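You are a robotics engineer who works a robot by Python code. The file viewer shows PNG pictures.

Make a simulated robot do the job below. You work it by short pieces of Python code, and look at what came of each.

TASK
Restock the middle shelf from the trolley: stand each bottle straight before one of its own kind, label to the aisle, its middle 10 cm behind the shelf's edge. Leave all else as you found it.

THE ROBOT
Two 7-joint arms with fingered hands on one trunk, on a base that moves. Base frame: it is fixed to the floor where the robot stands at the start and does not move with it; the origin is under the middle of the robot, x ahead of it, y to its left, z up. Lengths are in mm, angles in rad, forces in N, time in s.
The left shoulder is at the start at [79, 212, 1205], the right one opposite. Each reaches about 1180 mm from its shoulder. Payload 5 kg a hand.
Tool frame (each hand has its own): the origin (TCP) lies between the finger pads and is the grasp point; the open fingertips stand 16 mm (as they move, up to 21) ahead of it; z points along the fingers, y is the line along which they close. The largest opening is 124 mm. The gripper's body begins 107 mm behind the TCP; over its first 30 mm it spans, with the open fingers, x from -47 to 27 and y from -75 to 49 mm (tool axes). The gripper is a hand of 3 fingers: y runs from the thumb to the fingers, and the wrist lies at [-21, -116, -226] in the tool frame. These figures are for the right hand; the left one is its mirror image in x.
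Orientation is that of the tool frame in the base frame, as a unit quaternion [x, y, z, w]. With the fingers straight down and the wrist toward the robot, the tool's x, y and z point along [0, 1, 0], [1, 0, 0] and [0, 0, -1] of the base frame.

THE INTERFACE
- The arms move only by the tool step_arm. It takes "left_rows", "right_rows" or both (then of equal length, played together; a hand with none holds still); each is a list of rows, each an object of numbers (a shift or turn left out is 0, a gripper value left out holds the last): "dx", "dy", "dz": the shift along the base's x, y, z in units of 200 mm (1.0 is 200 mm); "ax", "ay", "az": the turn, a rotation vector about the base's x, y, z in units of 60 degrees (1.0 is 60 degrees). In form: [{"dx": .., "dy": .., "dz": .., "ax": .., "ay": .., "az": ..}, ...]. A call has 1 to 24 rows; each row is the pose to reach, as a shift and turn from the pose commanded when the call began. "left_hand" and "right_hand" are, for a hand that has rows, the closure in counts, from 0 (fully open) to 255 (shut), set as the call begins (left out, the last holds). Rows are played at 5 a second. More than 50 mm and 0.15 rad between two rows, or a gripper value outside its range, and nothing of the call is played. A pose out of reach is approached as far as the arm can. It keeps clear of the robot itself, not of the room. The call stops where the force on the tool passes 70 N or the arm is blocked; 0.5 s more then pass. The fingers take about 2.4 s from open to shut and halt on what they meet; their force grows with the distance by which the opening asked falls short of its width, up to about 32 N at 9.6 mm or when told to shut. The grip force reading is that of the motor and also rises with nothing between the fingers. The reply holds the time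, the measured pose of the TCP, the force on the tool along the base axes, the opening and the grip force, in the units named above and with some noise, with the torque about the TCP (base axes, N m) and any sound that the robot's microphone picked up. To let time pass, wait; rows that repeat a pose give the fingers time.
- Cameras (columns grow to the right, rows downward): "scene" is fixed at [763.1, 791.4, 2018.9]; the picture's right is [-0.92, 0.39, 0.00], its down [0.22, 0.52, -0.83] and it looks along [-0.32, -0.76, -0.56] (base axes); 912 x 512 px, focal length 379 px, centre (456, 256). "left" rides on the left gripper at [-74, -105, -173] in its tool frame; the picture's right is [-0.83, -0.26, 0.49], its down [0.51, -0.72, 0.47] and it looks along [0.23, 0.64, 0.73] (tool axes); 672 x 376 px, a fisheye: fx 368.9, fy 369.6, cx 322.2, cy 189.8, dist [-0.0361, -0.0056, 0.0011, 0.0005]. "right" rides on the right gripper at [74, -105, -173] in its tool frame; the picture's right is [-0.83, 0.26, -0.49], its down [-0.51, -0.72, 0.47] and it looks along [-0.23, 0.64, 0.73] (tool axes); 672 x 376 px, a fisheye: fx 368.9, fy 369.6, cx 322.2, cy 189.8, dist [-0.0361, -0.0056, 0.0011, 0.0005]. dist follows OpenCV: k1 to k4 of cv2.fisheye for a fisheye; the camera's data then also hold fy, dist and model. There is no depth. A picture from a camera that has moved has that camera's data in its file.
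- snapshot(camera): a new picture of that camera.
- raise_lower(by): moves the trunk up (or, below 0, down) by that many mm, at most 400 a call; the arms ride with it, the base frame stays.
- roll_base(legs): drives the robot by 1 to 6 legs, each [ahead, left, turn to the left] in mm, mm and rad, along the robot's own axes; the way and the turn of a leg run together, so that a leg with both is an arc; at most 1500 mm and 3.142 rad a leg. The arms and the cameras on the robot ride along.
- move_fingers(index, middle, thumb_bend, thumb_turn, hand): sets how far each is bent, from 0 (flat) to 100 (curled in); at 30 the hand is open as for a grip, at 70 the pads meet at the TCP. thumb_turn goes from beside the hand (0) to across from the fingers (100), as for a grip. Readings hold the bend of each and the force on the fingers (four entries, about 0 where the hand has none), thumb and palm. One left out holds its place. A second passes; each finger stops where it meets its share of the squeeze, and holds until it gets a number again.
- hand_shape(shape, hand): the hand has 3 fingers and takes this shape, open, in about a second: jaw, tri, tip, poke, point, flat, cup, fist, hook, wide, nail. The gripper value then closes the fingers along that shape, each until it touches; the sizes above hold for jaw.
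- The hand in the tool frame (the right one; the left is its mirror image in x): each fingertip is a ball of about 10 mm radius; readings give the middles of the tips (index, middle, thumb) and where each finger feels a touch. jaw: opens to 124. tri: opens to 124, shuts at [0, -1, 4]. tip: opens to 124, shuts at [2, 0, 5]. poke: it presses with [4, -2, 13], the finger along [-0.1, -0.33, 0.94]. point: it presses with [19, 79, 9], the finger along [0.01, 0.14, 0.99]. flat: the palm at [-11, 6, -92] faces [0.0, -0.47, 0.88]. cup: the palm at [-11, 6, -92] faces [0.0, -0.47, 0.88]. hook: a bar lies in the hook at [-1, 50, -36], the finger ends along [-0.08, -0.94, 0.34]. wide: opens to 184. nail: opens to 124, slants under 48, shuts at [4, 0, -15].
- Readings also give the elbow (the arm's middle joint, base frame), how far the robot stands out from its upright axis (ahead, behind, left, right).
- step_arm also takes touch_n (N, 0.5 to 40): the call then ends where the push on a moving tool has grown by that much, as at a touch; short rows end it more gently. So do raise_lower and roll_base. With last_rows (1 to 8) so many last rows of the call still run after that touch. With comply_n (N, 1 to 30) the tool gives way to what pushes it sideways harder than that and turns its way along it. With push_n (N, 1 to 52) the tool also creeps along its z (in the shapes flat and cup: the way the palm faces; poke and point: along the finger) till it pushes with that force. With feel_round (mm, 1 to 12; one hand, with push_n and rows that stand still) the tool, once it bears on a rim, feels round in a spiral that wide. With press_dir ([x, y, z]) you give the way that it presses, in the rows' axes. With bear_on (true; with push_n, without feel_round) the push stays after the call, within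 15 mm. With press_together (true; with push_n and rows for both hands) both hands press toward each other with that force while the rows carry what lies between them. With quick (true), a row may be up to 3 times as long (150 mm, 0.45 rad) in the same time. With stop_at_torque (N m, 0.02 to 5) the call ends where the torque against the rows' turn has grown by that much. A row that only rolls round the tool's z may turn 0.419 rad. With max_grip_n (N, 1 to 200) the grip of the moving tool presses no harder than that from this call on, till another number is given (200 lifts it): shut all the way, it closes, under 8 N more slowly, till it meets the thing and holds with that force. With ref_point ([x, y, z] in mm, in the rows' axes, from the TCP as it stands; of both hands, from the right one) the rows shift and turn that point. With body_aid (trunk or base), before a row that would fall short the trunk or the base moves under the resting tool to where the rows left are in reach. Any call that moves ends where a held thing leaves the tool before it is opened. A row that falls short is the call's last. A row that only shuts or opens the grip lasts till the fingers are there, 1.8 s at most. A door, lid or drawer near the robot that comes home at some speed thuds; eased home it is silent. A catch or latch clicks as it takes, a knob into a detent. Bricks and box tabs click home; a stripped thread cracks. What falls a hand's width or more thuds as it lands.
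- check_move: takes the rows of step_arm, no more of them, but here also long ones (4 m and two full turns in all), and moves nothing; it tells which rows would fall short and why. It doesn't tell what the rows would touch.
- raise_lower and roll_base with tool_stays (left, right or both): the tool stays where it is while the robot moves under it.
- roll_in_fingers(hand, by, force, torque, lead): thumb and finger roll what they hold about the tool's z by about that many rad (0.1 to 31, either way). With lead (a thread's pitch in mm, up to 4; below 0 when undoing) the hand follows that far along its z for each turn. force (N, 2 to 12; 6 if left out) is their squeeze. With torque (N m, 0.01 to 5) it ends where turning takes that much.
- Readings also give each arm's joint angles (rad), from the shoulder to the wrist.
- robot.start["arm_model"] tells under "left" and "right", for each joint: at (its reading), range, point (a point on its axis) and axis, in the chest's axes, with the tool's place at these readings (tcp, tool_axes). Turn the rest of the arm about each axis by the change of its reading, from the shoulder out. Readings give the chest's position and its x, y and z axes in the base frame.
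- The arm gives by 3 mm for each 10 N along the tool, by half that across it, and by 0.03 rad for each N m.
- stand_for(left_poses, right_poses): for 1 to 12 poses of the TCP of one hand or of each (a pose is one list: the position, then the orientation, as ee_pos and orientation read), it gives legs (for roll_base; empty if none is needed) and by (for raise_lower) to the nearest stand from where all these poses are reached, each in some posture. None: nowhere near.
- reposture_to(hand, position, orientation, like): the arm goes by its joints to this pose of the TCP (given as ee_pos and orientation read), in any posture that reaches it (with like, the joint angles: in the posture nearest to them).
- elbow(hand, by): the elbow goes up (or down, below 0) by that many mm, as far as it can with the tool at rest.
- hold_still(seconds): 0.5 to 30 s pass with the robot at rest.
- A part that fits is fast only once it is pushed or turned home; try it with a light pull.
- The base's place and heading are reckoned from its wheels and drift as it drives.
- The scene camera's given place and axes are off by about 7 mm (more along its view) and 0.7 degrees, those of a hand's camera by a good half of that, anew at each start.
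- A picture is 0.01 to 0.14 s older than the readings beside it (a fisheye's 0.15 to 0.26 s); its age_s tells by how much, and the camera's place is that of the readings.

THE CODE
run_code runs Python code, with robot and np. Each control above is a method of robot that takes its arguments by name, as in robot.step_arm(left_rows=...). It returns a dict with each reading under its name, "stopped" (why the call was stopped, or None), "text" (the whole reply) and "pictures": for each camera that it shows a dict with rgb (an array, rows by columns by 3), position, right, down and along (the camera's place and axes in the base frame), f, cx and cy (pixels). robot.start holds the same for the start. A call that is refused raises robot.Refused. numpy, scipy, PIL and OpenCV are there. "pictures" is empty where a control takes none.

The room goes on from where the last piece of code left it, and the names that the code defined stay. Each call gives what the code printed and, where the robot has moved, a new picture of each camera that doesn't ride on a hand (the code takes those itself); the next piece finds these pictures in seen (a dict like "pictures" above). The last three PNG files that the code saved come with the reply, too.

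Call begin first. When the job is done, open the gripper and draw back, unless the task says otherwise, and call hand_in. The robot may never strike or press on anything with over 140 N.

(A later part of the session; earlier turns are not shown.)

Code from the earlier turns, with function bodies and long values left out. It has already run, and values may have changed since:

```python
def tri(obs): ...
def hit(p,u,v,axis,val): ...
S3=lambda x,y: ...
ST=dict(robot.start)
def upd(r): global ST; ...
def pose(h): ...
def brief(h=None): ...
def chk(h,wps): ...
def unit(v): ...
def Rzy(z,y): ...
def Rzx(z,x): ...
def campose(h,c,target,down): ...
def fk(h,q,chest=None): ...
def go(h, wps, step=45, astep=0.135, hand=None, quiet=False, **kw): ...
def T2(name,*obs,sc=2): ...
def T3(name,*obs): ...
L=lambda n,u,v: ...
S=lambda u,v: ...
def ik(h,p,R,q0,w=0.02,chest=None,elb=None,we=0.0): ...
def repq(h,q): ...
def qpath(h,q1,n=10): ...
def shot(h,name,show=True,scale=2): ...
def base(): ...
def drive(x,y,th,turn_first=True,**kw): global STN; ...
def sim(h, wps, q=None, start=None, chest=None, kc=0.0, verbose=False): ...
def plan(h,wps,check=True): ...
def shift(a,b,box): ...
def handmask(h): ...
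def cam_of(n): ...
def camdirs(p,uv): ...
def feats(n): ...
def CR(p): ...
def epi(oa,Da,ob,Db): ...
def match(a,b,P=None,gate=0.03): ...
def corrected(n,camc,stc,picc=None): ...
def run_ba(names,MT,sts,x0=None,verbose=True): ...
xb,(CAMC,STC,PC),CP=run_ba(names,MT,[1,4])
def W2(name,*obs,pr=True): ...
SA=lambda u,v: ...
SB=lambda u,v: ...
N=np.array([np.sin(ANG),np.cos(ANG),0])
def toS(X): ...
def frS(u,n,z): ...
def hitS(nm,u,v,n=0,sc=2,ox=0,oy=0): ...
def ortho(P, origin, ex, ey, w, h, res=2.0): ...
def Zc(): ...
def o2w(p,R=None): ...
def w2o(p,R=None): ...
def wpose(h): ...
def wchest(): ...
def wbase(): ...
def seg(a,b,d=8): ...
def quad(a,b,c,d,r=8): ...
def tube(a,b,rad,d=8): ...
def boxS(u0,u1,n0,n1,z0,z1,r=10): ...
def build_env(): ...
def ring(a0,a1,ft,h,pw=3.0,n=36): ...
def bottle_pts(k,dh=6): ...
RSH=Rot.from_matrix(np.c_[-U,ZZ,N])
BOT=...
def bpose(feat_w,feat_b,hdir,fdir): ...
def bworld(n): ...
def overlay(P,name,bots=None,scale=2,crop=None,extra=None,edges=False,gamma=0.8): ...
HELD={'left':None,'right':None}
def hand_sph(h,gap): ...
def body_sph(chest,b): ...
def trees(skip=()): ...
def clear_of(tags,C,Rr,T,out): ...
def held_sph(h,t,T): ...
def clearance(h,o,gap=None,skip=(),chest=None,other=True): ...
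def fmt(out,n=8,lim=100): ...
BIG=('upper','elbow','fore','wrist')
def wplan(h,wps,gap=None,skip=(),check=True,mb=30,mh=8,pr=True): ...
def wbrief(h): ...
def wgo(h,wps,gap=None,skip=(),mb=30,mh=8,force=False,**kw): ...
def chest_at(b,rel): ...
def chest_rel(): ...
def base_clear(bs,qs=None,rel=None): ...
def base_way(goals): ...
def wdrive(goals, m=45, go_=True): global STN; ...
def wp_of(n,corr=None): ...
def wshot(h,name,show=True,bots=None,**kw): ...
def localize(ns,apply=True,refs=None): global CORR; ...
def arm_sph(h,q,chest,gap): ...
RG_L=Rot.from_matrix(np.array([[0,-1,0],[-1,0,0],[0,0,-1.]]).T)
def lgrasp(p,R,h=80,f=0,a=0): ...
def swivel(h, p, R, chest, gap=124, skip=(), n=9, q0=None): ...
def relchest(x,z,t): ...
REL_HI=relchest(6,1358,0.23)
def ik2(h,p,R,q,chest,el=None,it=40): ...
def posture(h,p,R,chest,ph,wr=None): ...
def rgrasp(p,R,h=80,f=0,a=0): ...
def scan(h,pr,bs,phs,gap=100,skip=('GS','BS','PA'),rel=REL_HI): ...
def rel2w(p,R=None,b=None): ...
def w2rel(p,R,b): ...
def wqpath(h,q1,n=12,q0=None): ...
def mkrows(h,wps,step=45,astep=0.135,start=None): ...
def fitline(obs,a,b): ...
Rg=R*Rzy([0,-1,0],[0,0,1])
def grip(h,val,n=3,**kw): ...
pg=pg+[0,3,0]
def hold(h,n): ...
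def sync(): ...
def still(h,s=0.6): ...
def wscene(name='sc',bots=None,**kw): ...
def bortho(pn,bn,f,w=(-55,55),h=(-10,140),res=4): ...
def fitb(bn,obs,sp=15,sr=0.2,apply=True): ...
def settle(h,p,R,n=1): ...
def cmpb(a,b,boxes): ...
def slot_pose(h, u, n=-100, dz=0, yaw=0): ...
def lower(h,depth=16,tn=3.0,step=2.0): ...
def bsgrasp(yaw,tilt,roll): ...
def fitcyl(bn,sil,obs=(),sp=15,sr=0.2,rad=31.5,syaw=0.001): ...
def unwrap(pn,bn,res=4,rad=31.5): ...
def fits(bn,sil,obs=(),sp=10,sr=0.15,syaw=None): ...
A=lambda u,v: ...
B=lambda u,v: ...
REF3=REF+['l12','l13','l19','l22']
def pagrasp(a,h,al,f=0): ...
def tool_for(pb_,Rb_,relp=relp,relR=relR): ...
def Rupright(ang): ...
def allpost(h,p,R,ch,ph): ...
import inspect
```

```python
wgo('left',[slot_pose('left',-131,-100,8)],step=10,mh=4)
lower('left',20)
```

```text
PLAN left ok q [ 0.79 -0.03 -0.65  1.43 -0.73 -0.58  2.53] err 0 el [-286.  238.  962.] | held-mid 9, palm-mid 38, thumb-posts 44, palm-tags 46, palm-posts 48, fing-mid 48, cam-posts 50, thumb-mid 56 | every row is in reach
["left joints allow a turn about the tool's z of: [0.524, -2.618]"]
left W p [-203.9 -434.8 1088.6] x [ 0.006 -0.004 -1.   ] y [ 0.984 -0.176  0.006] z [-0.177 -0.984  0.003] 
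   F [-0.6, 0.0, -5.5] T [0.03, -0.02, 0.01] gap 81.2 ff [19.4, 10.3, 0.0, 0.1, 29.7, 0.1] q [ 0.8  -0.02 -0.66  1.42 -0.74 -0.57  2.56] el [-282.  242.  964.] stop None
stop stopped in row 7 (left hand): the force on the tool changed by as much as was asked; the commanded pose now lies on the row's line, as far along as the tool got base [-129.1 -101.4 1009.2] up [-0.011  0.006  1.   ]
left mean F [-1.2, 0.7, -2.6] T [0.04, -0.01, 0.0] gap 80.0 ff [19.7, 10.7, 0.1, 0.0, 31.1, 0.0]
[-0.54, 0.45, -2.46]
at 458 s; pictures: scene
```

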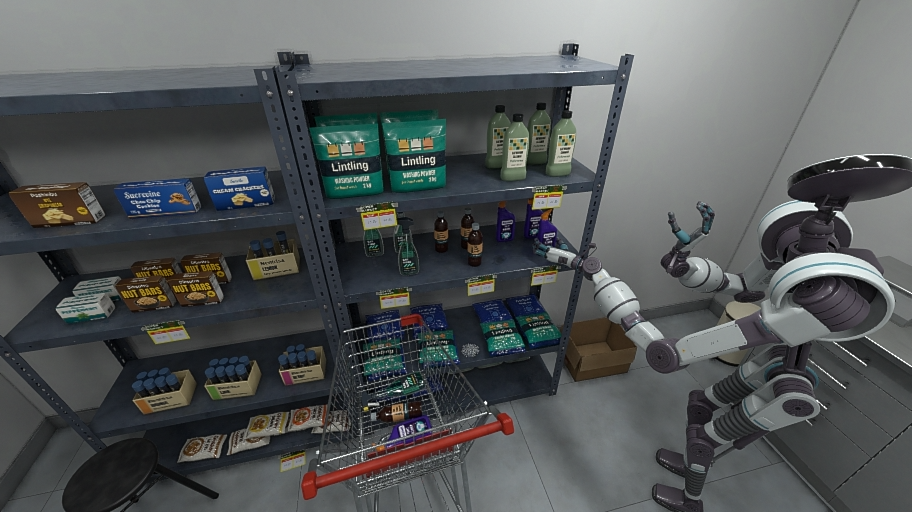

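```python
upd(robot.step_arm(left_rows=[dict(dz=-1/200)]*2)); still('left'); sync(); print(toS(BOT['PA'][1]))
grip('left',70,4); HELD['left']=None; BOT['PA']=('P',frS(-130,-101,1009),RSH)
grip('left',25,4)
wshot('left','l42',edges=True)
p,R=wpose('left'); wplan('left',[(p+N*170+[0,0,10],R)],skip=('PA',))
```

```text
left mean F [-0.5, 0.2, -0.4] T [0.05, -0.06, 0.0] gap 80.0 ff [19.7, 10.9, 0.0, 0.1, 30.9, 0.1]
[-129.595 -101.596 1009.343]
left gap 90.3 gf 0.0 ff [0.1, 0.1, 0.1, 0.0, 0.4, 0.1] F [-0.6, -0.7, -0.6] T [0.0, 0.02, 0.0] tips [[-8.0, 54.6, 5.0], [15.9, 54.6, 5.3], [-0.2, -56.8, 3.3]] stop None
left gap 111.3 gf 0.1 ff [0.0, 0.0, 0.0, 0.1, 0.0, 0.0] F [-0.2, -0.1, 0.8] T [0.02, 0.0, 0.01] tips [[-9.0, 64.9, 4.7], [16.3, 65.5, 4.9], [-0.2, -66.9, 2.6]] stop None
PLAN left ok q [ 0.54  0.19 -0.56  1.86 -0.52 -0.62  2.34] err 0 el [-267.  388.  910.] | thumb-posts 39, fing-mid 42, palm-mid 42, palm-tags 49, fing-tags 51, thumb-mid 53, thumb-tags 66, palm-posts 69 | every row is in reach
at 464 s; pictures: scene, l42.png
```

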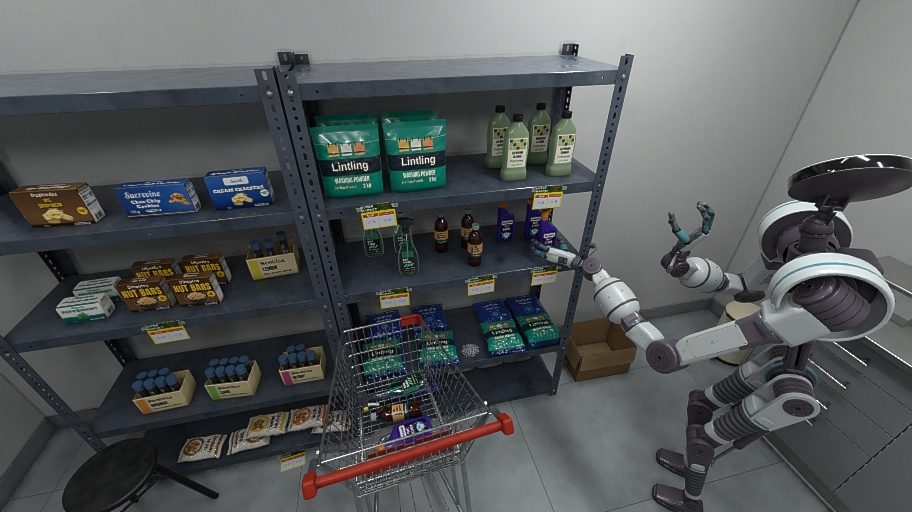

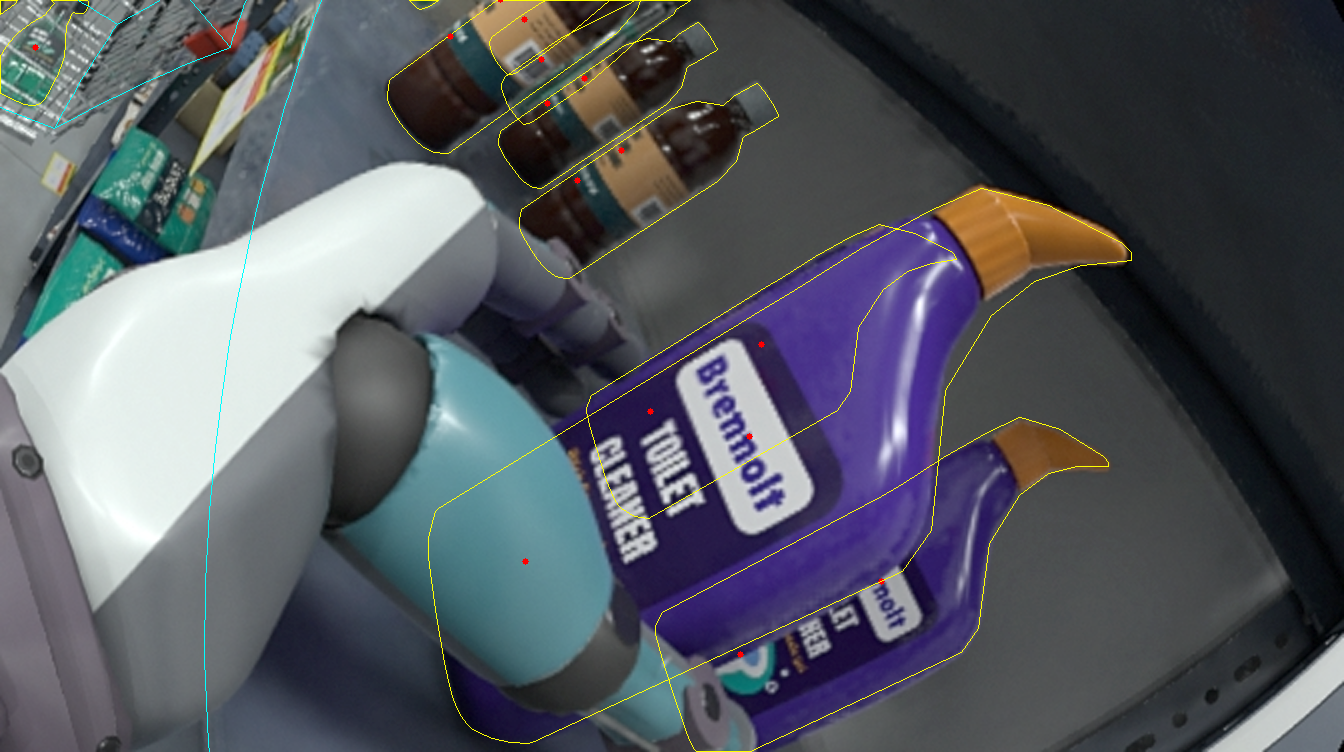

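```python
p,R=wpose('left'); wgo('left',[(p+N*90,R)],skip=('PA',),touch_n=5,step=20)
p,R=wpose('left'); wgo('left',[(p+N*170+[0,0,40],R)],skip=('PA',))
still('left'); wshot('left','l43',edges=True); wscene('sc',scale=3,crop=(330,170,610,320))
```

```text
PLAN left ok q [ 0.65  0.08 -0.6   1.66 -0.63 -0.58  2.43] err 0 el [-278.  318.  926.] | thumb-posts 39, palm-mid 40, fing-mid 40, palm-tags 46, fing-tags 49, thumb-mid 51, thumb-tags 64, palm-posts 67 | every row is in reach
["left joints allow a turn about the tool's z of: [0.349, -2.443]"]
left W p [-189.1 -346.6 1077.3] x [ 0.006 -0.006 -1.   ] y [ 0.985 -0.175  0.007] z [-0.175 -0.985  0.005] 
   F [0.0, -0.5, -0.6] T [0.04, 0.0, -0.02] gap 111.4 ff [0.1, 0.1, 0.0, 0.1, 0.1, 0.1] q [ 0.68  0.12 -0.66  1.66 -0.65 -0.61  2.51] el [-258.  323.  933.] stop None
PLAN left ok q [ 0.45  0.34 -0.52  2.08 -0.41 -0.69  2.3 ] err 0 el [-237.  467.  912.] | thumb-posts 43, fing-mid 50, fing-tags 59, thumb-mid 65, thumb-tags 82 | every row is in reach
["left joints allow a turn about the tool's z of: [0.873, -2.269]"]
left W p [-157.5 -178.4 1120. ] x [ 0.005 -0.003 -1.   ] y [ 0.985 -0.171  0.005] z [-0.172 -0.985  0.002] 
   F [-0.5, 0.2, 0.0] T [0.02, 0.02, 0.0] gap 111.4 ff [0.0, 0.0, 0.0, 0.1, 0.0, 0.0] q [ 0.51  0.43 -0.6   2.09 -0.46 -0.74  2.45] el [-193.  475.  935.] stop None
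left mean F [-0.2, -0.2, 0.0] T [0.01, 0.05, 0.0] gap 111.4 ff [0.1, 0.0, 0.0, 0.0, 0.0, 0.0]
at 471 s; pictures: scene, l43.png, sc.png
```

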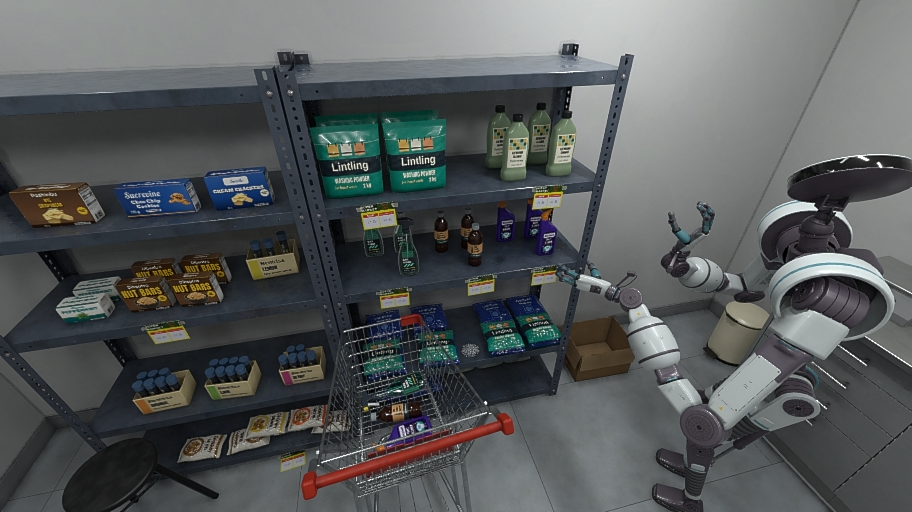

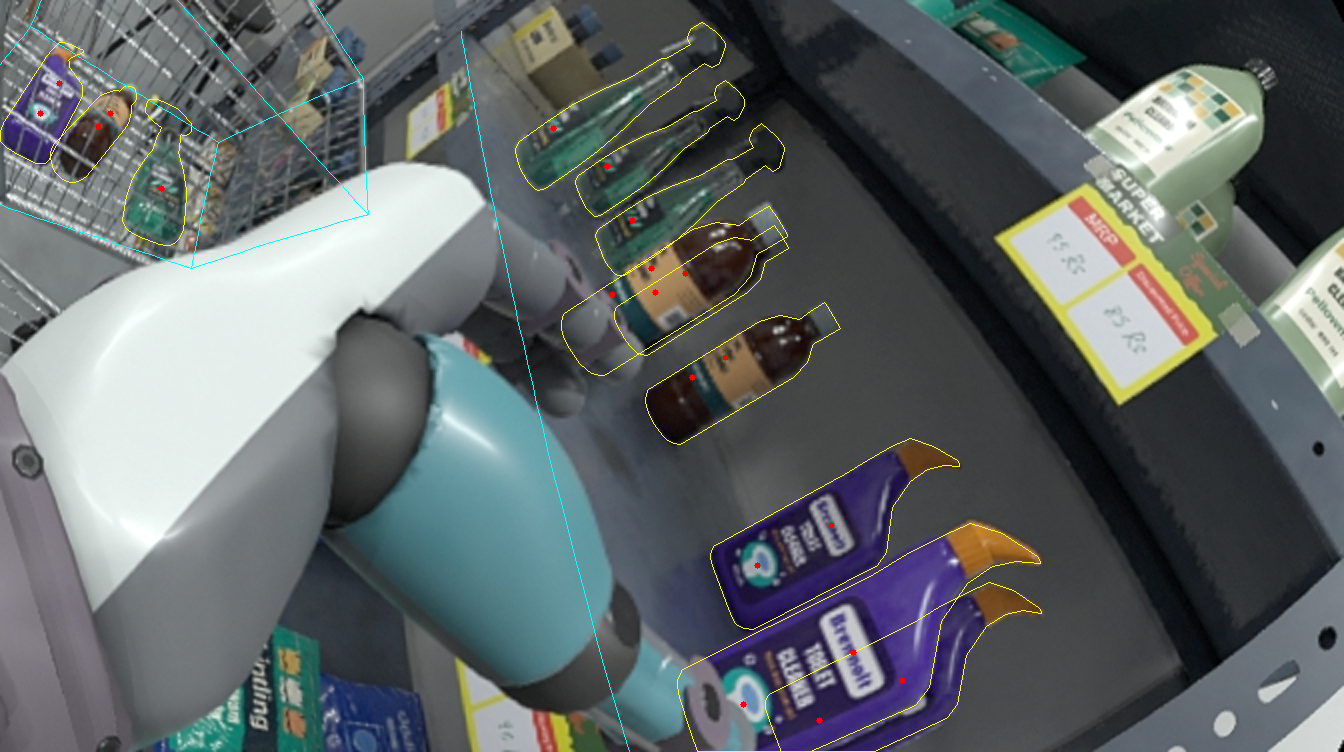

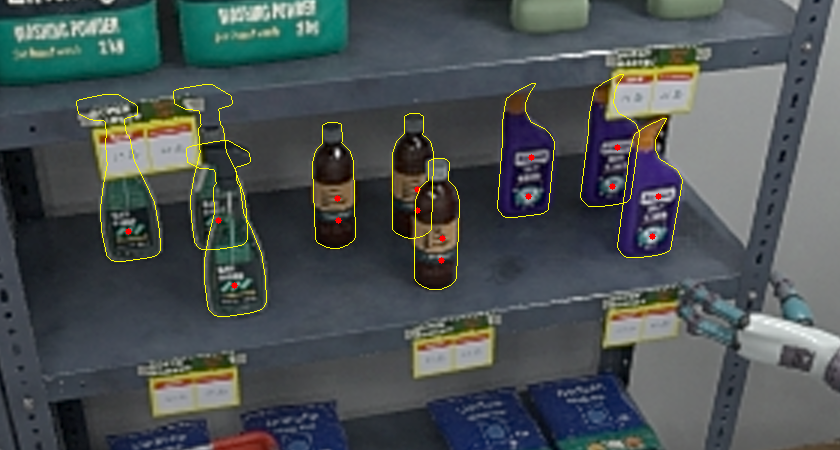

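```python
print(wchest(), REL_HI, chest_rel())
for nme in ['PB','BL','GL']:
    k,p,R=BOT[nme]; pr=lgrasp(p,R,75,3); print(nme,pr[0].round())
    for b in [(120,60,-0.9),(100,60,-0.6),(60,100,-0.7)]:
        ch=chest_at(b,REL_HI)
        for ph in (1.7,2.0,2.3):
            for q in allpost('left',*pr,ch,ph):
                c=clearance('left',[(q,)],100,(nme,),ch,False); print(' ',b,ph,q.round(2).tolist(),fk('left',q,ch)[0][3].round(),fmt({k:v for k,v in c.items() if k[0] in BIG+('cam','palm')},3,140))
print(robot.start['arm_model']['left'])
```

```text
(array([-606.823,  362.974, 1356.1  ]), array([[ 0.603,  0.785,  0.144],
       [-0.763,  0.62 , -0.182],
       [-0.232,  0.   ,  0.973]])) (array([   6,    0, 1358]), array([[ 0.974,  0.   ,  0.228],
       [ 0.   ,  1.   ,  0.   ],
       [-0.228,  0.   ,  0.974]])) (array([   3.877,    4.843, 1356.1  ]), array([[ 0.973, -0.003,  0.232],
       [ 0.003,  1.   ,  0.001],
       [-0.232,  0.   ,  0.973]]))
PB [605. -65. 602.]
  (120, 60, -0.9) 1.7 [1.04, 0.81, -1.75, 1.7, -2.13, 1.5, 0.39] [ 710.  173. 1102.] elbow-handle -27, fore-handle 13, upper-handle 13
  (120, 60, -0.9) 1.7 [1.04, 0.81, -1.75, 1.7, 1.01, -1.5, -2.75] [ 710.  173. 1102.] elbow-handle -27, fore-handle 13, upper-handle 13
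  (120, 60, -0.9) 2.0 [1.31, 0.73, -2.15, 1.7, -1.96, 1.29, 0.5] [ 735.  101. 1160.] elbow-handle 61, wrist-tr_near 65, fore-tr_near 85
  (120, 60, -0.9) 2.0 [1.31, 0.73, -2.15, 1.7, 1.18, -1.29, -2.64] [ 735.  100. 1159.] elbow-handle 61, wrist-tr_near 65, fore-tr_near 85
  (120, 60, -0.9) 2.3 [1.51, 0.58, -2.48, 1.7, -1.8, 1.07, 0.57] [ 733.   19. 1210.] wrist-tr_near 66, fore-tr_near 85, palm-tr_near 88
  (120, 60, -0.9) 2.3 [1.51, 0.58, -2.48, 1.7, 1.34, -1.07, -2.57] [ 733.   19. 1210.] wrist-tr_near 66, fore-tr_near 85, palm-tr_near 88
  (100, 60, -0.6) 1.7 [1.22, 0.52, -1.93, 1.53, -2.08, 1.5, 0.25] [ 650.  192. 1105.] elbow-handle -35, fore-handle 5, upper-handle 5
  (100, 60, -0.6) 1.7 [1.22, 0.52, -1.93, 1.53, 1.07, -1.5, -2.89] [ 650.  192. 1104.] elbow-handle -35, fore-handle 5, upper-handle 5
  (100, 60, -0.6) 2.0 [1.41, 0.42, -2.24, 1.53, -1.88, 1.3, 0.34] [ 671.  130. 1163.] elbow-handle 45, wrist-tr_near 63, fore-tr_back 79
  (100, 60, -0.6) 2.0 [1.41, 0.42, -2.24, 1.53, 1.26, -1.3, -2.81] [ 671.  130. 1162.] elbow-handle 45, wrist-tr_near 63, fore-tr_back 79
  (100, 60, -0.6) 2.3 [1.56, 0.27, -2.52, 1.53, -1.69, 1.09, 0.38] [ 670.   59. 1213.] wrist-tr_near 63, fore-tr_near 85, palm-tr_near 88
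  (100, 60, -0.6) 2.3 [1.56, 0.27, -2.52, 1.53, 1.45, -1.09, -2.76] [ 670.   59. 1213.] wrist-tr_near 63, fore-tr_near 85, palm-tr_near 88
  (60, 100, -0.7) 1.7 [1.2, 0.56, -1.85, 1.45, -2.05, 1.49, 0.19] [ 623.  197. 1105.] elbow-handle -37, fore-handle 3, upper-handle 3
  (60, 100, -0.7) 1.7 [1.2, 0.56, -1.85, 1.44, 1.09, -1.49, -2.95] [ 623.  197. 1105.] elbow-handle -37, fore-handle 3, upper-handle 3
  (60, 100, -0.7) 2.0 [1.4, 0.48, -2.18, 1.45, -1.84, 1.3, 0.27] [ 643.  140. 1162.] elbow-handle 39, wrist-tr_near 62, fore-tr_back 75
  (60, 100, -0.7) 2.0 [1.4, 0.48, -2.18, 1.45, 1.3, -1.3, -2.88] [ 643.  140. 1162.] elbow-handle 39, wrist-tr_near 62, fore-tr_back 75
  (60, 100, -0.7) 2.3 [1.55, 0.35, -2.47, 1.45, -1.64, 1.1, 0.3] [ 641.   74. 1211.] wrist-tr_near 62, fore-tr_near 80, palm-tr_near 88
  (60, 100, -0.7) 2.3 [1.55, 0.35, -2.47, 1.45, 1.5, -1.1, -2.84] [ 641.   74. 1211.] wrist-tr_near 62, fore-tr_near 80, palm-tr_near 88
BL [ 618. -151.  602.]
  (120, 60, -0.9) 1.7 [1.16, 0.56, -1.85, 1.44, -2.02, 1.66, 0.19] [ 686.   49. 1093.] wrist-tr_near 50, elbow-tr_back 58, fore-tr_near 72
  (120, 60, -0.9) 1.7 [1.16, 0.56, -1.85, 1.44, 1.12, -1.66, -2.95] [ 686.   49. 1093.] wrist-tr_near 50, elbow-tr_back 58, fore-tr_near 72
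  (120, 60, -0.9) 2.0 [1.36, 0.48, -2.19, 1.44, -1.8, 1.46, 0.26] [ 694.  -12. 1148.] wrist-tr_near 51, fore-tr_near 72, palm-tr_near 74
  (120, 60, -0.9) 2.0 [1.36, 0.48, -2.19, 1.44, 1.34, -1.46, -2.88] [ 694.  -12. 1148.] wrist-tr_near 51, fore-tr_near 72, palm-tr_near 74
  (120, 60, -0.9) 2.3 [1.51, 0.35, -2.48, 1.44, -1.59, 1.26, 0.29] [ 680.  -77. 1195.] wrist-tr_near 51, fore-tr_near 72, palm-tr_near 74
  (120, 60, -0.9) 2.3 [1.51, 0.35, -2.48, 1.44, 1.55, -1.26, -2.85] [ 680.  -77. 1195.] wrist-tr_near 51, fore-tr_near 72, palm-tr_near 74
  (100, 60, -0.6) 1.7 [1.25, 0.25, -1.98, 1.23, -2.02, 1.65, 0.03] [ 615.   70. 1093.] wrist-tr_near 48, elbow-tr_back 49, fore-tr_near 60
  (100, 60, -0.6) 2.0 [1.39, 0.16, -2.26, 1.23, -1.78, 1.48, 0.08] [ 623.   21. 1143.] wrist-tr_near 49, fore-tr_near 64, palm-tr_near 74
  (100, 60, -0.6) 2.3 [1.51, 0.04, -2.52, 1.23, -1.54, 1.3, 0.1] [ 612.  -34. 1187.] wrist-tr_near 49, fore-tr_near 63, palm-tr_near 74
  (60, 100, -0.7) 1.7 [0.53, -0.12, -0.22, 1.12, -0.64, -1.87, 2.22] [306.  83. 911.] fore-tr_near -79, elbow-tr_near 9, elbow-handle 13
  (60, 100, -0.7) 1.7 [1.23, 0.29, -1.9, 1.12, -2.02, 1.64, -0.05] [ 581.   75. 1093.] elbow-tr_back 47, wrist-tr_near 48, fore-tr_near 51
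  (60, 100, -0.7) 2.0 [1.37, 0.22, -2.19, 1.12, -1.77, 1.49, 0.0] [ 588.   32. 1139.] wrist-tr_near 48, fore-tr_near 54, palm-tr_near 74
  (60, 100, -0.7) 2.3 [1.49, 0.11, -2.47, 1.12, -1.52, 1.32, 0.01] [ 578.  -17. 1179.] wrist-tr_near 48, fore-tr_near 53, palm-tr_near 74
GL [ 565. -272.  619.]
  (120, 60, -0.9) 1.7 [1.27, 0.46, -1.88, 1.37, -1.78, 1.42, 0.36] [ 678.  -12. 1118.] wrist-tr_front 49, wrist-tr_near 51, fore-tr_front 56
  (120, 60, -0.9) 1.7 [1.27, 0.46, -1.88, 1.37, 1.36, -1.42, -2.78] [ 677.  -12. 1118.] wrist-tr_front 48, wrist-tr_near 51, fore-tr_front 56
  (120, 60, -0.9) 2.0 [1.45, 0.38, -2.19, 1.37, -1.55, 1.22, 0.38] [ 679.  -65. 1176.] wrist-tr_front 48, wrist-tr_near 52, fore-tr_front 56
  (120, 60, -0.9) 2.0 [1.45, 0.38, -2.19, 1.37, 1.59, -1.22, -2.76] [ 679.  -65. 1175.] wrist-tr_front 48, wrist-tr_near 52, fore-tr_front 56
  (120, 60, -0.9) 2.3 [1.58, 0.25, -2.47, 1.37, -1.31, 1.03, 0.35] [ 659. -122. 1225.] wrist-tr_front 49, wrist-tr_near 51, fore-tr_front 56
  (120, 60, -0.9) 2.3 [1.58, 0.25, -2.47, 1.37, 1.83, -1.03, -2.79] [ 659. -122. 1225.] wrist-tr_front 49, wrist-tr_near 51, fore-tr_front 56
  (100, 60, -0.6) 1.7 [1.31, 0.13, -1.97, 1.14, -1.75, 1.44, 0.18] [ 600.    9. 1117.] wrist-tr_near 50, wrist-tr_front 53, fore-tr_front 56
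  (100, 60, -0.6) 1.7 [1.31, 0.13, -1.97, 1.14, 1.39, -1.44, -2.96] [ 600.    9. 1117.] wrist-tr_near 50, wrist-tr_front 53, fore-tr_front 56
  (100, 60, -0.6) 2.0 [1.45, 0.05, -2.24, 1.14, -1.5, 1.28, 0.19] [ 603.  -33. 1166.] wrist-tr_near 50, wrist-tr_front 53, fore-tr_front 56
  (100, 60, -0.6) 2.0 [1.45, 0.05, -2.24, 1.14, 1.64, -1.28, -2.95] [ 603.  -33. 1166.] wrist-tr_near 50, wrist-tr_front 53, fore-tr_front 56
  (100, 60, -0.6) 2.3 [1.55, -0.06, -2.5, 1.14, -1.24, 1.11, 0.15] [ 587.  -78. 1209.] wrist-tr_near 50, wrist-tr_front 54, fore-tr_front 56
  (60, 100, -0.7) 1.7 [1.3, 0.17, -1.91, 1.0, -1.73, 1.45, 0.09] [ 562.   14. 1115.] wrist-tr_near 49, fore-tr_near 52, wrist-tr_front 55
  (60, 100, -0.7) 2.0 [1.43, 0.1, -2.19, 1.0, -1.47, 1.3, 0.09] [ 564.  -22. 1159.] wrist-tr_near 49, wrist-tr_front 55, fore-tr_front 56
  (60, 100, -0.7) 2.3 [1.53, 0.01, -2.46, 1.0, -1.2, 1.16, 0.06] [ 550.  -61. 1197.] wrist-tr_near 49, wrist-tr_front 56, fore-tr_front 56
{'at': [2.01271, 0.38781, -1.49348, 1.95617, 0.87685, -1.62438, 1.52332], 'range': [[-1.15192, 2.96706], [-0.40143, 2.56563], [-2.56563, 2.56563], [0.03491, 2.51327], [-2.86234, 2.86234], [-2.00713, 2.00713], [-3.00197, 3.00197]], 'point': [[20.0, 127.9, 0.0], [20.0, 211.7, 0.0], [140.1, 266.0, 56.8], [431.4, 359.5, 197.7], [459.2, 218.7, 223.2], [450.4, -80.9, 242.9], [500.9, -80.8, 221.1]], 'axis': [[0.0, -1.0, 0.0], [-0.4277, 0.0, 0.9039], [-0.8368, -0.3782, -0.3959], [0.4528, -0.0715, -0.8887], [0.0293, 0.9974, -0.0653], [-0.3954, -0.0485, -0.9172], [-0.9183, -0.0007, 0.3959]], 'slides': [False, False, False, False, False, False, False], 'tcp': [662.7, -102.1, 104.3], 'tool_axes': [[-0.001, 1.0, -0.0006], [0.8688, 0.0012, 0.4951], [0.4951, 0.0, -0.8688]]}
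at 471 s; pictures: none, as the robot has not moved
```

```python
RT_SLOT=RSH*RG_L
def slotp(u,n=-100,dz=5,h=75): return frS(u,n+3,1010+dz+h),RT_SLOT
for nme,u,bs in [('G1',666,[(120,60,-0.9),(100,60,-0.6),(60,100,-0.7)]),('B1',345,[(120,60,-0.9),(100,60,-0.6),(-100,100,-0.6),(-200,150,-0.7)]),('P1',18,[(-400,200,-0.7),(-450,300,-0.8),(-300,200,-0.9)])]:
    for b in bs:
        ch=chest_at(b,REL_HI)
        for n in (110,-100):
          for ph in (1.6,2.0,2.3):
            for q in posture('left',*slotp(u,n),ch,ph,[(-0.5,-1.0,-2.7),(0,-1,-2.5)]):
                c=clearance('left',[(q,)],100,(),ch,False); print(nme,b,n,ph,q.round(2).tolist(),fk('left',q,ch)[0][3].round(),fmt({k:v for k,v in c.items() if k[0] in BIG+('cam',)},3,140))
```

```text
G1 (120, 60, -0.9) 110 1.6 [1.19, 1.05, -1.62, 2.23, -0.74, -1.09, -2.86] [ 749.  247. 1198.] elbow-handle 39, fore-handle 66, upper-handle 74
G1 (120, 60, -0.9) 110 2.0 [1.77, 0.91, -2.31, 2.23, -0.7, -1.33, -2.56] [ 780.  153. 1320.] 
G1 (120, 60, -0.9) -100 1.6 [1.45, 0.62, -1.77, 1.86, -0.53, -1.16, -2.83] [ 734.   24. 1207.] wrist-mid 90, wrist-tags 92, fore-mid 94
G1 (120, 60, -0.9) -100 2.0 [1.78, 0.49, -2.2, 1.86, -0.41, -1.31, -2.51] [ 729.  -45. 1325.] fore-mid 94, wrist-mid 95, wrist-tags 97
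G1 (120, 60, -0.9) -100 2.3 [1.97, 0.33, -2.47, 1.86, -0.29, -1.39, -2.28] [ 691. -104. 1402.] wrist-mid 91, fore-mid 94, wrist-tags 96
G1 (100, 60, -0.6) 110 1.6 [1.41, 0.75, -1.79, 2.07, -0.7, -0.96, -2.81] [ 693.  273. 1203.] elbow-handle 45, fore-handle 64, upper-handle 79
G1 (100, 60, -0.6) 110 2.0 [1.79, 0.6, -2.26, 2.07, -0.66, -1.18, -2.49] [ 719.  192. 1326.] 
G1 (100, 60, -0.6) 110 2.3 [1.98, 0.42, -2.52, 2.07, -0.6, -1.34, -2.27] [ 705.  114. 1406.] 
G1 (100, 60, -0.6) -100 1.6 [1.51, 0.3, -1.82, 1.67, -0.53, -0.99, -2.79] [ 669.   59. 1209.] wrist-mid 91, wrist-tags 92, fore-mid 94
G1 (100, 60, -0.6) -100 2.0 [1.77, 0.18, -2.17, 1.67, -0.42, -1.14, -2.47] [ 665.   -0. 1320.] fore-mid 94, wrist-mid 95, fore-tags 97
G1 (100, 60, -0.6) -100 2.3 [1.93, 0.04, -2.4, 1.67, -0.32, -1.22, -2.24] [ 633.  -53. 1391.] wrist-mid 91, fore-mid 94, wrist-tags 95
G1 (60, 100, -0.7) 110 1.6 [1.39, 0.8, -1.72, 1.98, -0.68, -0.91, -2.79] [ 671.  280. 1205.] elbow-handle 47, fore-handle 64, upper-handle 82
G1 (60, 100, -0.7) 110 2.0 [1.79, 0.67, -2.23, 1.98, -0.65, -1.12, -2.47] [ 693.  205. 1327.] 
G1 (60, 100, -0.7) 110 2.3 [1.99, 0.5, -2.52, 1.98, -0.58, -1.27, -2.24] [ 679.  131. 1405.] 
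G1 (60, 100, -0.7) -100 1.6 [1.5, 0.37, -1.77, 1.58, -0.53, -0.92, -2.76] [ 639.   71. 1209.] wrist-mid 91, wrist-tags 93, fore-mid 94
G1 (60, 100, -0.7) -100 2.0 [1.76, 0.26, -2.15, 1.58, -0.43, -1.06, -2.45] [ 636.   16. 1315.] fore-mid 94, wrist-mid 95, fore-tags 97
G1 (60, 100, -0.7) -100 2.3 [1.92, 0.13, -2.4, 1.58, -0.33, -1.14, -2.22] [ 605.  -33. 1384.] wrist-mid 90, fore-mid 94, wrist-tags 95
B1 (120, 60, -0.9) -100 1.6 [1.52, 0.1, -2.03, 2.05, -0.4, -1.88, -2.85] [ 597. -176. 1204.] wrist-mid 89, wrist-tags 91, fore-mid 94
B1 (120, 60, -0.9) -100 2.0 [1.79, -0.08, -2.26, 2.05, -0.09, -1.96, -2.49] [ 545. -241. 1327.] fore-mid 94, wrist-mid 95, fore-tags 97
B1 (120, 60, -0.9) -100 2.3 [1.97, -0.25, -2.4, 2.05, 0.17, -1.95, -2.2] [ 473. -273. 1406.] wrist-mid 90, elbow-upper 93, fore-mid 94
B1 (100, 60, -0.6) 110 1.6 [1.5, 0.17, -2.25, 2.39, -0.68, -1.92, -2.9] [ 640.   11. 1190.] fore-tr_near 104
B1 (100, 60, -0.6) -100 1.6 [1.52, -0.09, -2.04, 1.96, -0.41, -1.69, -2.86] [ 569.  -97. 1205.] wrist-mid 89, wrist-tags 91, fore-mid 94
B1 (100, 60, -0.6) -100 2.0 [1.79, -0.27, -2.24, 1.96, -0.15, -1.78, -2.53] [ 529. -162. 1327.] fore-mid 94, wrist-mid 95, wrist-tags 96
B1 (-100, 100, -0.6) 110 1.6 [1.44, 0.63, -1.95, 2.23, -0.69, -1.26, -2.88] [ 495.  258. 1198.] elbow-handle 38, fore-handle 67, upper-handle 74
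B1 (-100, 100, -0.6) 110 2.0 [1.78, 0.44, -2.33, 2.23, -0.6, -1.48, -2.58] [ 508.  159. 1320.] 
B1 (-100, 100, -0.6) 110 2.3 [1.96, 0.25, -2.54, 2.23, -0.49, -1.63, -2.34] [ 481.   76. 1398.] 
B1 (-100, 100, -0.6) -100 1.6 [1.51, 0.2, -1.9, 1.82, -0.48, -1.25, -2.84] [ 449.   56. 1207.] wrist-mid 90, wrist-tags 91, fore-mid 94
B1 (-100, 100, -0.6) -100 2.0 [1.78, 0.06, -2.2, 1.82, -0.33, -1.38, -2.53] [ 435.  -11. 1324.] fore-mid 94, wrist-mid 95, wrist-tags 96
B1 (-100, 100, -0.6) -100 2.3 [1.95, -0.09, -2.39, 1.82, -0.2, -1.44, -2.29] [ 392.  -63. 1400.] wrist-mid 92, fore-mid 94, wrist-tags 96
B1 (-200, 150, -0.7) 110 1.6 [1.4, 0.76, -1.79, 2.07, -0.67, -1.04, -2.83] [ 411.  311. 1203.] elbow-handle 51, fore-handle 59, upper-handle 82
B1 (-200, 150, -0.7) 110 2.0 [1.79, 0.62, -2.26, 2.07, -0.61, -1.25, -2.51] [ 430.  228. 1326.] 
B1 (-200, 150, -0.7) 110 2.3 [1.98, 0.43, -2.53, 2.07, -0.53, -1.4, -2.28] [ 410.  151. 1405.] 
B1 (-200, 150, -0.7) -100 1.6 [1.5, 0.33, -1.81, 1.66, -0.5, -1.04, -2.8] [ 371.  104. 1209.] wrist-mid 90, wrist-tags 92, fore-mid 94
B1 (-200, 150, -0.7) -100 2.0 [1.77, 0.21, -2.17, 1.66, -0.38, -1.17, -2.49] [ 364.   46. 1319.] fore-mid 94, wrist-mid 95, fore-tags 97
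B1 (-200, 150, -0.7) -100 2.3 [1.93, 0.08, -2.4, 1.66, -0.27, -1.25, -2.26] [ 329.   -4. 1390.] wrist-mid 91, fore-mid 94, wrist-tags 95
P1 (-400, 200, -0.7) 110 1.6 [1.45, 0.6, -1.95, 2.21, -0.65, -1.36, -2.88] [ 206.  281. 1199.] 
P1 (-400, 200, -0.7) 110 2.0 [1.78, 0.41, -2.32, 2.21, -0.52, -1.57, -2.57] [ 206.  184. 1321.] 
P1 (-400, 200, -0.7) 110 2.3 [1.96, 0.22, -2.52, 2.21, -0.39, -1.69, -2.33] [ 169.  106. 1400.] 
P1 (-400, 200, -0.7) -100 1.6 [1.51, 0.19, -1.88, 1.77, -0.45, -1.29, -2.84] [ 141.   99. 1208.] wrist-mid 90, wrist-tags 91, fore-mid 94
P1 (-400, 200, -0.7) -100 2.0 [1.78, 0.06, -2.19, 1.77, -0.28, -1.4, -2.53] [ 122.   37. 1323.] fore-mid 94, wrist-mid 95, wrist-tags 96
P1 (-400, 200, -0.7) -100 2.3 [1.95, -0.09, -2.39, 1.77, -0.13, -1.45, -2.29] [  76.   -9. 1397.] wrist-mid 92, fore-mid 94, wrist-tags 96
P1 (-450, 300, -0.8) 110 1.6 [1.46, 0.6, -1.84, 2.01, -0.57, -1.24, -2.85] [ 162.  319. 1204.] 
P1 (-450, 300, -0.8) 110 2.0 [1.79, 0.45, -2.24, 2.01, -0.45, -1.41, -2.54] [ 159.  238. 1327.] 
P1 (-450, 300, -0.8) 110 2.3 [1.97, 0.27, -2.48, 2.01, -0.33, -1.51, -2.29] [ 121.  172. 1406.] 
P1 (-450, 300, -0.8) -100 1.6 [1.51, 0.19, -1.81, 1.5, -0.43, -1.12, -2.8] [  77.  144. 1210.] wrist-mid 90, wrist-tags 92, fore-mid 94
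P1 (-450, 300, -0.8) -100 2.0 [1.75, 0.09, -2.15, 1.5, -0.26, -1.21, -2.51] [  62.   95. 1312.] fore-mid 94, wrist-mid 95, wrist-tags 97
P1 (-450, 300, -0.8) -100 2.3 [1.91, -0.04, -2.38, 1.5, -0.12, -1.25, -2.29] [  22.   57. 1378.] wrist-mid 92, fore-mid 94, wrist-tags 96
P1 (-300, 200, -0.9) 110 1.6 [1.46, 0.53, -2.06, 2.33, -0.65, -1.76, -2.9] [ 298.  135. 1194.] elbow-handle 106
P1 (-300, 200, -0.9) 110 2.0 [1.77, 0.32, -2.38, 2.33, -0.42, -1.95, -2.56] [ 267.   29. 1312.] 
P1 (-300, 200, -0.9) -100 1.6 [1.51, 0.23, -1.92, 1.88, -0.41, -1.57, -2.86] [ 221.    5. 1207.] wrist-mid 89, wrist-tags 91, fore-mid 94
P1 (-300, 200, -0.9) -100 2.0 [1.79, 0.08, -2.21, 1.88, -0.17, -1.66, -2.54] [ 187.  -58. 1326.] fore-mid 94, wrist-mid 95, wrist-tags 96
P1 (-300, 200, -0.9) -100 2.3 [1.96, -0.08, -2.4, 1.88, 0.02, -1.68, -2.29] [ 128.  -97. 1403.] wrist-mid 92, fore-mid 94, wrist-tags 96
at 471 s; pictures: none, as the robot has not moved
```

```python
QHI=np.array([1.78,0.55,-2.25,2.05,-0.5,-1.2,-2.5])
cands={'a':[0.1,0.3,-0.5,2.4,1.5,-0.8,-1.0],'b':[-0.5,0.25,0,2.3,1.5,-0.6,-1.0],'c':[-0.7,0.25,0,2.1,0.3,-1.0,0],'now':ST['right_joint angles']}
for k,q in cands.items():
    ch=chest_at((0,0,0),REL_HI); pts,ax,t,T=fk('right',np.array(q),ch); print(k,'el',pts[3].round(),'wr',pts[5].round(),'tcp',t.round(),'z',T[:,2].round(2))
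    for b in [(120,60,-0.9),(100,60,-0.6),(-100,100,-0.6),(-200,150,-0.7),(-450,300,-0.8)]:
        c=base_clear([b],{'right':q,'left':QHI},REL_HI); print('   ',b,fmt({k_:v for k_,v in c.items() if k_[0][0]!='L'},4,200))
wdrive([(-640,520,-0.8),(-450,620,-0.45)],go_=False)
```

```text
a el [  -3. -337.  891.] wr [ 311.  -99. 1094.] tcp [ 324.  155. 1097.] z [ 0.13  0.89 -0.44]
    (120, 60, -0.9) body-handle 75, Relbow-tags 85, Rfore-mid 87, Rfore-tags 87
    (100, 60, -0.6) Relbow-tags 26, Relbow-mid 46, Rupper-tags 69, Rfore-tags 69
    (-100, 100, -0.6) Relbow-posts 27, Relbow-mid 51, Rupper-posts 70, Rfore-posts 70
    (-200, 150, -0.7) Relbow-posts 106, Rfore-posts 123, Relbow-mid 124, Rfore-mid 126
    (-450, 300, -0.8) 
b el [-257. -330.  984.] wr [ 179. -264.  942.] tcp [332. -73. 870.] z [ 0.36  0.64 -0.68]
    (120, 60, -0.9) body-handle 75, Rfore-mid 83, Rwrist-mid 85, Rpalm-mid 85
    (100, 60, -0.6) Rfing-tr_near 42, Rwrist-tags 73, Rfore-mid 75, Rfore-tags 79
    (-100, 100, -0.6) Rwrist-tags 78, Rfore-tags 80, Rfore-mid 81, Rfore-posts 85
    (-200, 150, -0.7) Rwrist-posts 109, Rfore-posts 113, Rwrist-tags 115, Rwrist-mid 115
    (-450, 300, -0.8) 
c el [-325. -330. 1048.] wr [  63. -283.  839.] tcp [  55. -230.  590.] z [-0.48  0.07 -0.88]
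    (120, 60, -0.9) body-handle 75, body-tr_back 115, body-tr_floor 115, body-tr_near 115
    (100, 60, -0.6) Rfore-tags 104, body-handle 108, Rwrist-tags 109, Rfore-mid 117
    (-100, 100, -0.6) Rwrist-posts 101, Rfore-posts 106, Rwrist-tags 109, Rfore-mid 123
    (-200, 150, -0.7) Rwrist-posts 131
    (-450, 300, -0.8) 
now el [  19. -453.  939.] wr [ 347. -208. 1109.] tcp [ 380. -184. 1360.] z [ 0.57 -0.    0.82]
    (120, 60, -0.9) Rfore-mid -11, Relbow-mid -10, Relbow-tags -2, Rfore-tags 0
    (100, 60, -0.6) Relbow-mid -64, Relbow-tags -60, Rupper-tags -46, Rfore-tags -46
    (-100, 100, -0.6) Relbow-mid -64, Relbow-posts -63, Rupper-posts -45, Rfore-posts -45
    (-200, 150, -0.7) Rfore-posts 10, Rfore-mid 15, Rfore-tags 30, Relbow-posts 77
    (-450, 300, -0.8) 
DRIVE ok
at 471 s; pictures: none, as the robot has not moved
```

```python
wdrive([(-640,520,-0.8),(-450,620,-0.45)])
ch=wchest()
QR=np.array([-0.65,0.28,0,2.1,0.3,-0.9,0])
def qclear(h,q1,n=16,q0=None,skip=(),ch=None,other=True):
    q0=np.array(ST[h+'_joint angles']) if q0 is None else np.array(q0)
    return clearance(h,[(q0+(np.array(q1)-q0)*s_,) for s_ in np.linspace(0,1,n+1)],None,skip,ch or wchest(),other)
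print('R',fmt(qclear('right',QR),6,300)); print('L',fmt(qclear('left',QHI),6,300))
for h,q in (('right',QR),('left',QHI)):
    wp=wqpath(h,q,10); print(h,[w2rel(a,b,wbase())[0].round().tolist() for a,b in wp])
print(robot.check_move(right_rows=mkrows('right',[w2o(a,b) for a,b in wqpath('right',QR,12)],step=400,astep=1.0))['text'][:600])
```

```text
DRIVE ok 
base W [-639.324  528.573   -0.797] stopped None []
base W [-450.004  617.232   -0.454] stopped None []
R 
L wrist-otherarm 35, fore-otherarm 40, palm-otherarm 42, cam-otherarm 58
right [[430.0, -162.0, 1307.0], [472.0, -146.0, 1239.0], [500.0, -138.0, 1156.0], [510.0, -138.0, 1062.0], [499.0, -145.0, 962.0], [464.0, -159.0, 863.0], [406.0, -177.0, 771.0], [326.0, -198.0, 691.0], [228.0, -220.0, 631.0], [117.0, -242.0, 593.0]]
left [[696.0, -56.0, 1113.0], [682.0, -103.0, 1098.0], [673.0, -125.0, 1083.0], [670.0, -130.0, 1077.0], [669.0, -126.0, 1080.0], [669.0, -122.0, 1091.0], [666.0, -118.0, 1099.0], [662.0, -113.0, 1097.0], [663.0, -98.0, 1082.0], [672.0, -65.0, 1057.0]]
every row is in reach
right fingertips at the last pose, as now bent (base frame): [[-418.0, 341.0, 572.0], [-426.0, 319.0, 569.0], [-506.0, 361.0, 604.0]]
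at 475 s; pictures: scene
```

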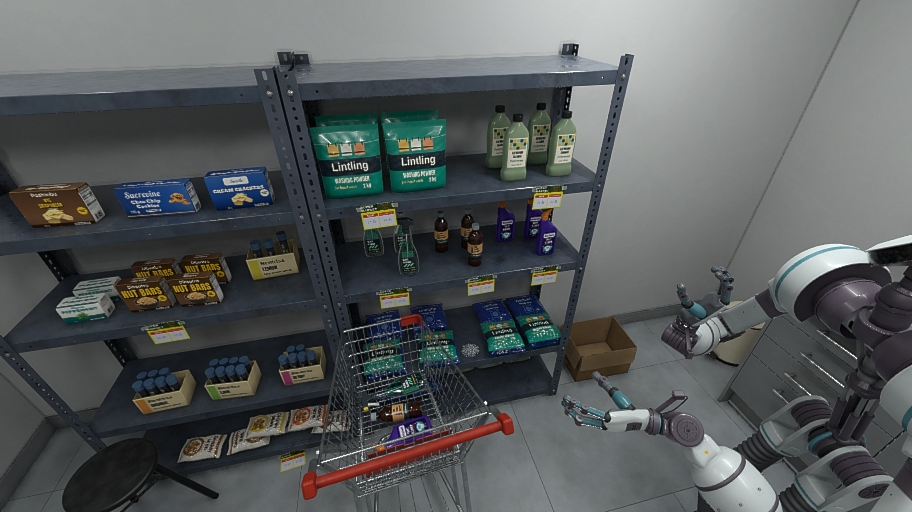

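```python
grip('right',210,6)
wp=wqpath('right',QR,12)
r=go('right',[w2o(a,b) for a,b in wp],quiet=True); wbrief('right'); print(w2rel(*wpose('right'),wbase())[0], ST.get('stands out'))
print([k for k in ST.keys()])
```

```text
right gap 19.8 gf 0.1 ff [0.0, 0.1, 0.1, 0.0, 0.1, 0.1] F [0.2, -0.3, 0.8] T [-0.02, -0.02, -0.04] tips [[7.8, 21.2, 4.2], [-15.4, 20.3, 4.3], [0.3, -21.8, 4.3]] stop None
["right joints allow a turn about the tool's z of: [0.349, -4.887]"]
right W p [-450.3  345.5  591.6] x [0.336 0.937 0.1  ] y [ 0.897 -0.285 -0.338] z [-0.288  0.203 -0.936] 
   F [-0.6, 0.6, 0.1] T [0.04, 0.01, 0.02] gap 19.8 ff [0.0, 0.0, 0.0, 0.0, 0.0, 0.0] q [-0.65  0.24  0.03  2.1   0.31 -0.91 -0.05] el [-871.  454. 1029.] stop None
[ 118.598 -240.157  591.6  ] [777.0, 392.0, 483.0, 398.0]
['stopped', 'text', 'time', 'left_ee_pos', 'left_orientation', 'left_force', 'left_ft_torque', 'left_finger_gap', 'left_grasp_force', 'left_shape', 'left_bend', 'left_finger forces', 'left_fingertips', 'left_joint angles', 'left_elbow', 'right_ee_pos', 'right_orientation', 'right_force', 'right_ft_torque', 'right_finger_gap', 'right_grasp_force', 'right_shape', 'right_bend', 'right_finger forces', 'right_fingertips', 'right_joint angles', 'right_elbow', 'trunk travel left (down, up)', 'robot x, y, heading', 'stands out', 'chest position', 'chest axes', 'pictures', 'arm_model', "left joints allow a turn about the tool's z of", 'left hand out of reach, approached as far as the arm can', 'right hand out of reach, approached as far as the arm can', "right joints allow a turn about the tool's z of", 'left_mean force', 'right_mean force', 'the left forearm leant on something, up to 13 N', 'the left forearm leant on something, up to 8 N', 'right_touch', 'left_touch', 'stopped in row 8 (left hand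)', 'stopped in row 7 (left hand)']
at 485 s; pictures: scene
```

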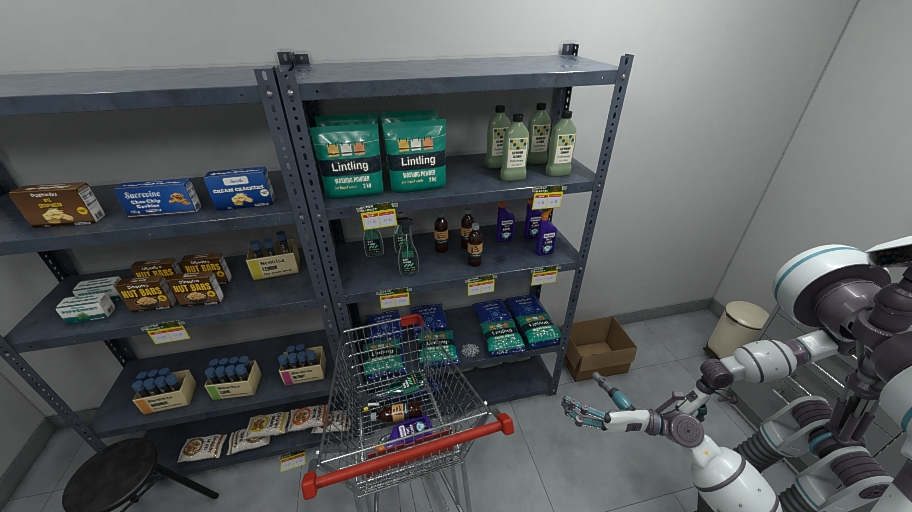

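```python
BP=(100,70,-0.8)
ch=chest_at(BP,REL_HI)
print(fmt(base_clear([BP],{'right':ST['right_joint angles'],'left':np.array([2.0,0.6,-2.2,2.0,1.0,-1.3,-2.5])},REL_HI),6,200))
k,p,R=BOT['GL']; pg,Rg=lgrasp(p,R,75,3)
for dz in (0,200,400,550):
  for dy in (0,100):
    for ph in (2.0,2.3):
        for q in posture('left',pg+[30*(dz>0),dy,dz],Rg,ch,ph,[(1.3,-1.2,-2.7)]):
            c=clearance('left',[(q,)],100,('GL',),ch,False); print(dz,dy,ph,q.round(2).tolist(),fk('left',q,ch)[0][3].round(),fmt({k:v for k,v in c.items()},3,140))
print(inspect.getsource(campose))
```

```text
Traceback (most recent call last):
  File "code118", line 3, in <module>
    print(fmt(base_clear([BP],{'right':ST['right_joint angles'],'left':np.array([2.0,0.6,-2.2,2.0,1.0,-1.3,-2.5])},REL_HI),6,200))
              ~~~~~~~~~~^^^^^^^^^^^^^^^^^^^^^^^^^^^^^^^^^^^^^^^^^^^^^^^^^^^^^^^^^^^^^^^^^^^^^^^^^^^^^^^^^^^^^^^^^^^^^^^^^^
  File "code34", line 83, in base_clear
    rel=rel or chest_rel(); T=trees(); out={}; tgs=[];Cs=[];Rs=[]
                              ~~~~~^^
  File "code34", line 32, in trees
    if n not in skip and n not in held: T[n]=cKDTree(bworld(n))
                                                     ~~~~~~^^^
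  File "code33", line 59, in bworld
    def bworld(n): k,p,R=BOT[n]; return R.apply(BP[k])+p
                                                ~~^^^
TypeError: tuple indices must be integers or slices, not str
at 485 s; pictures: none, as the robot has not moved
```

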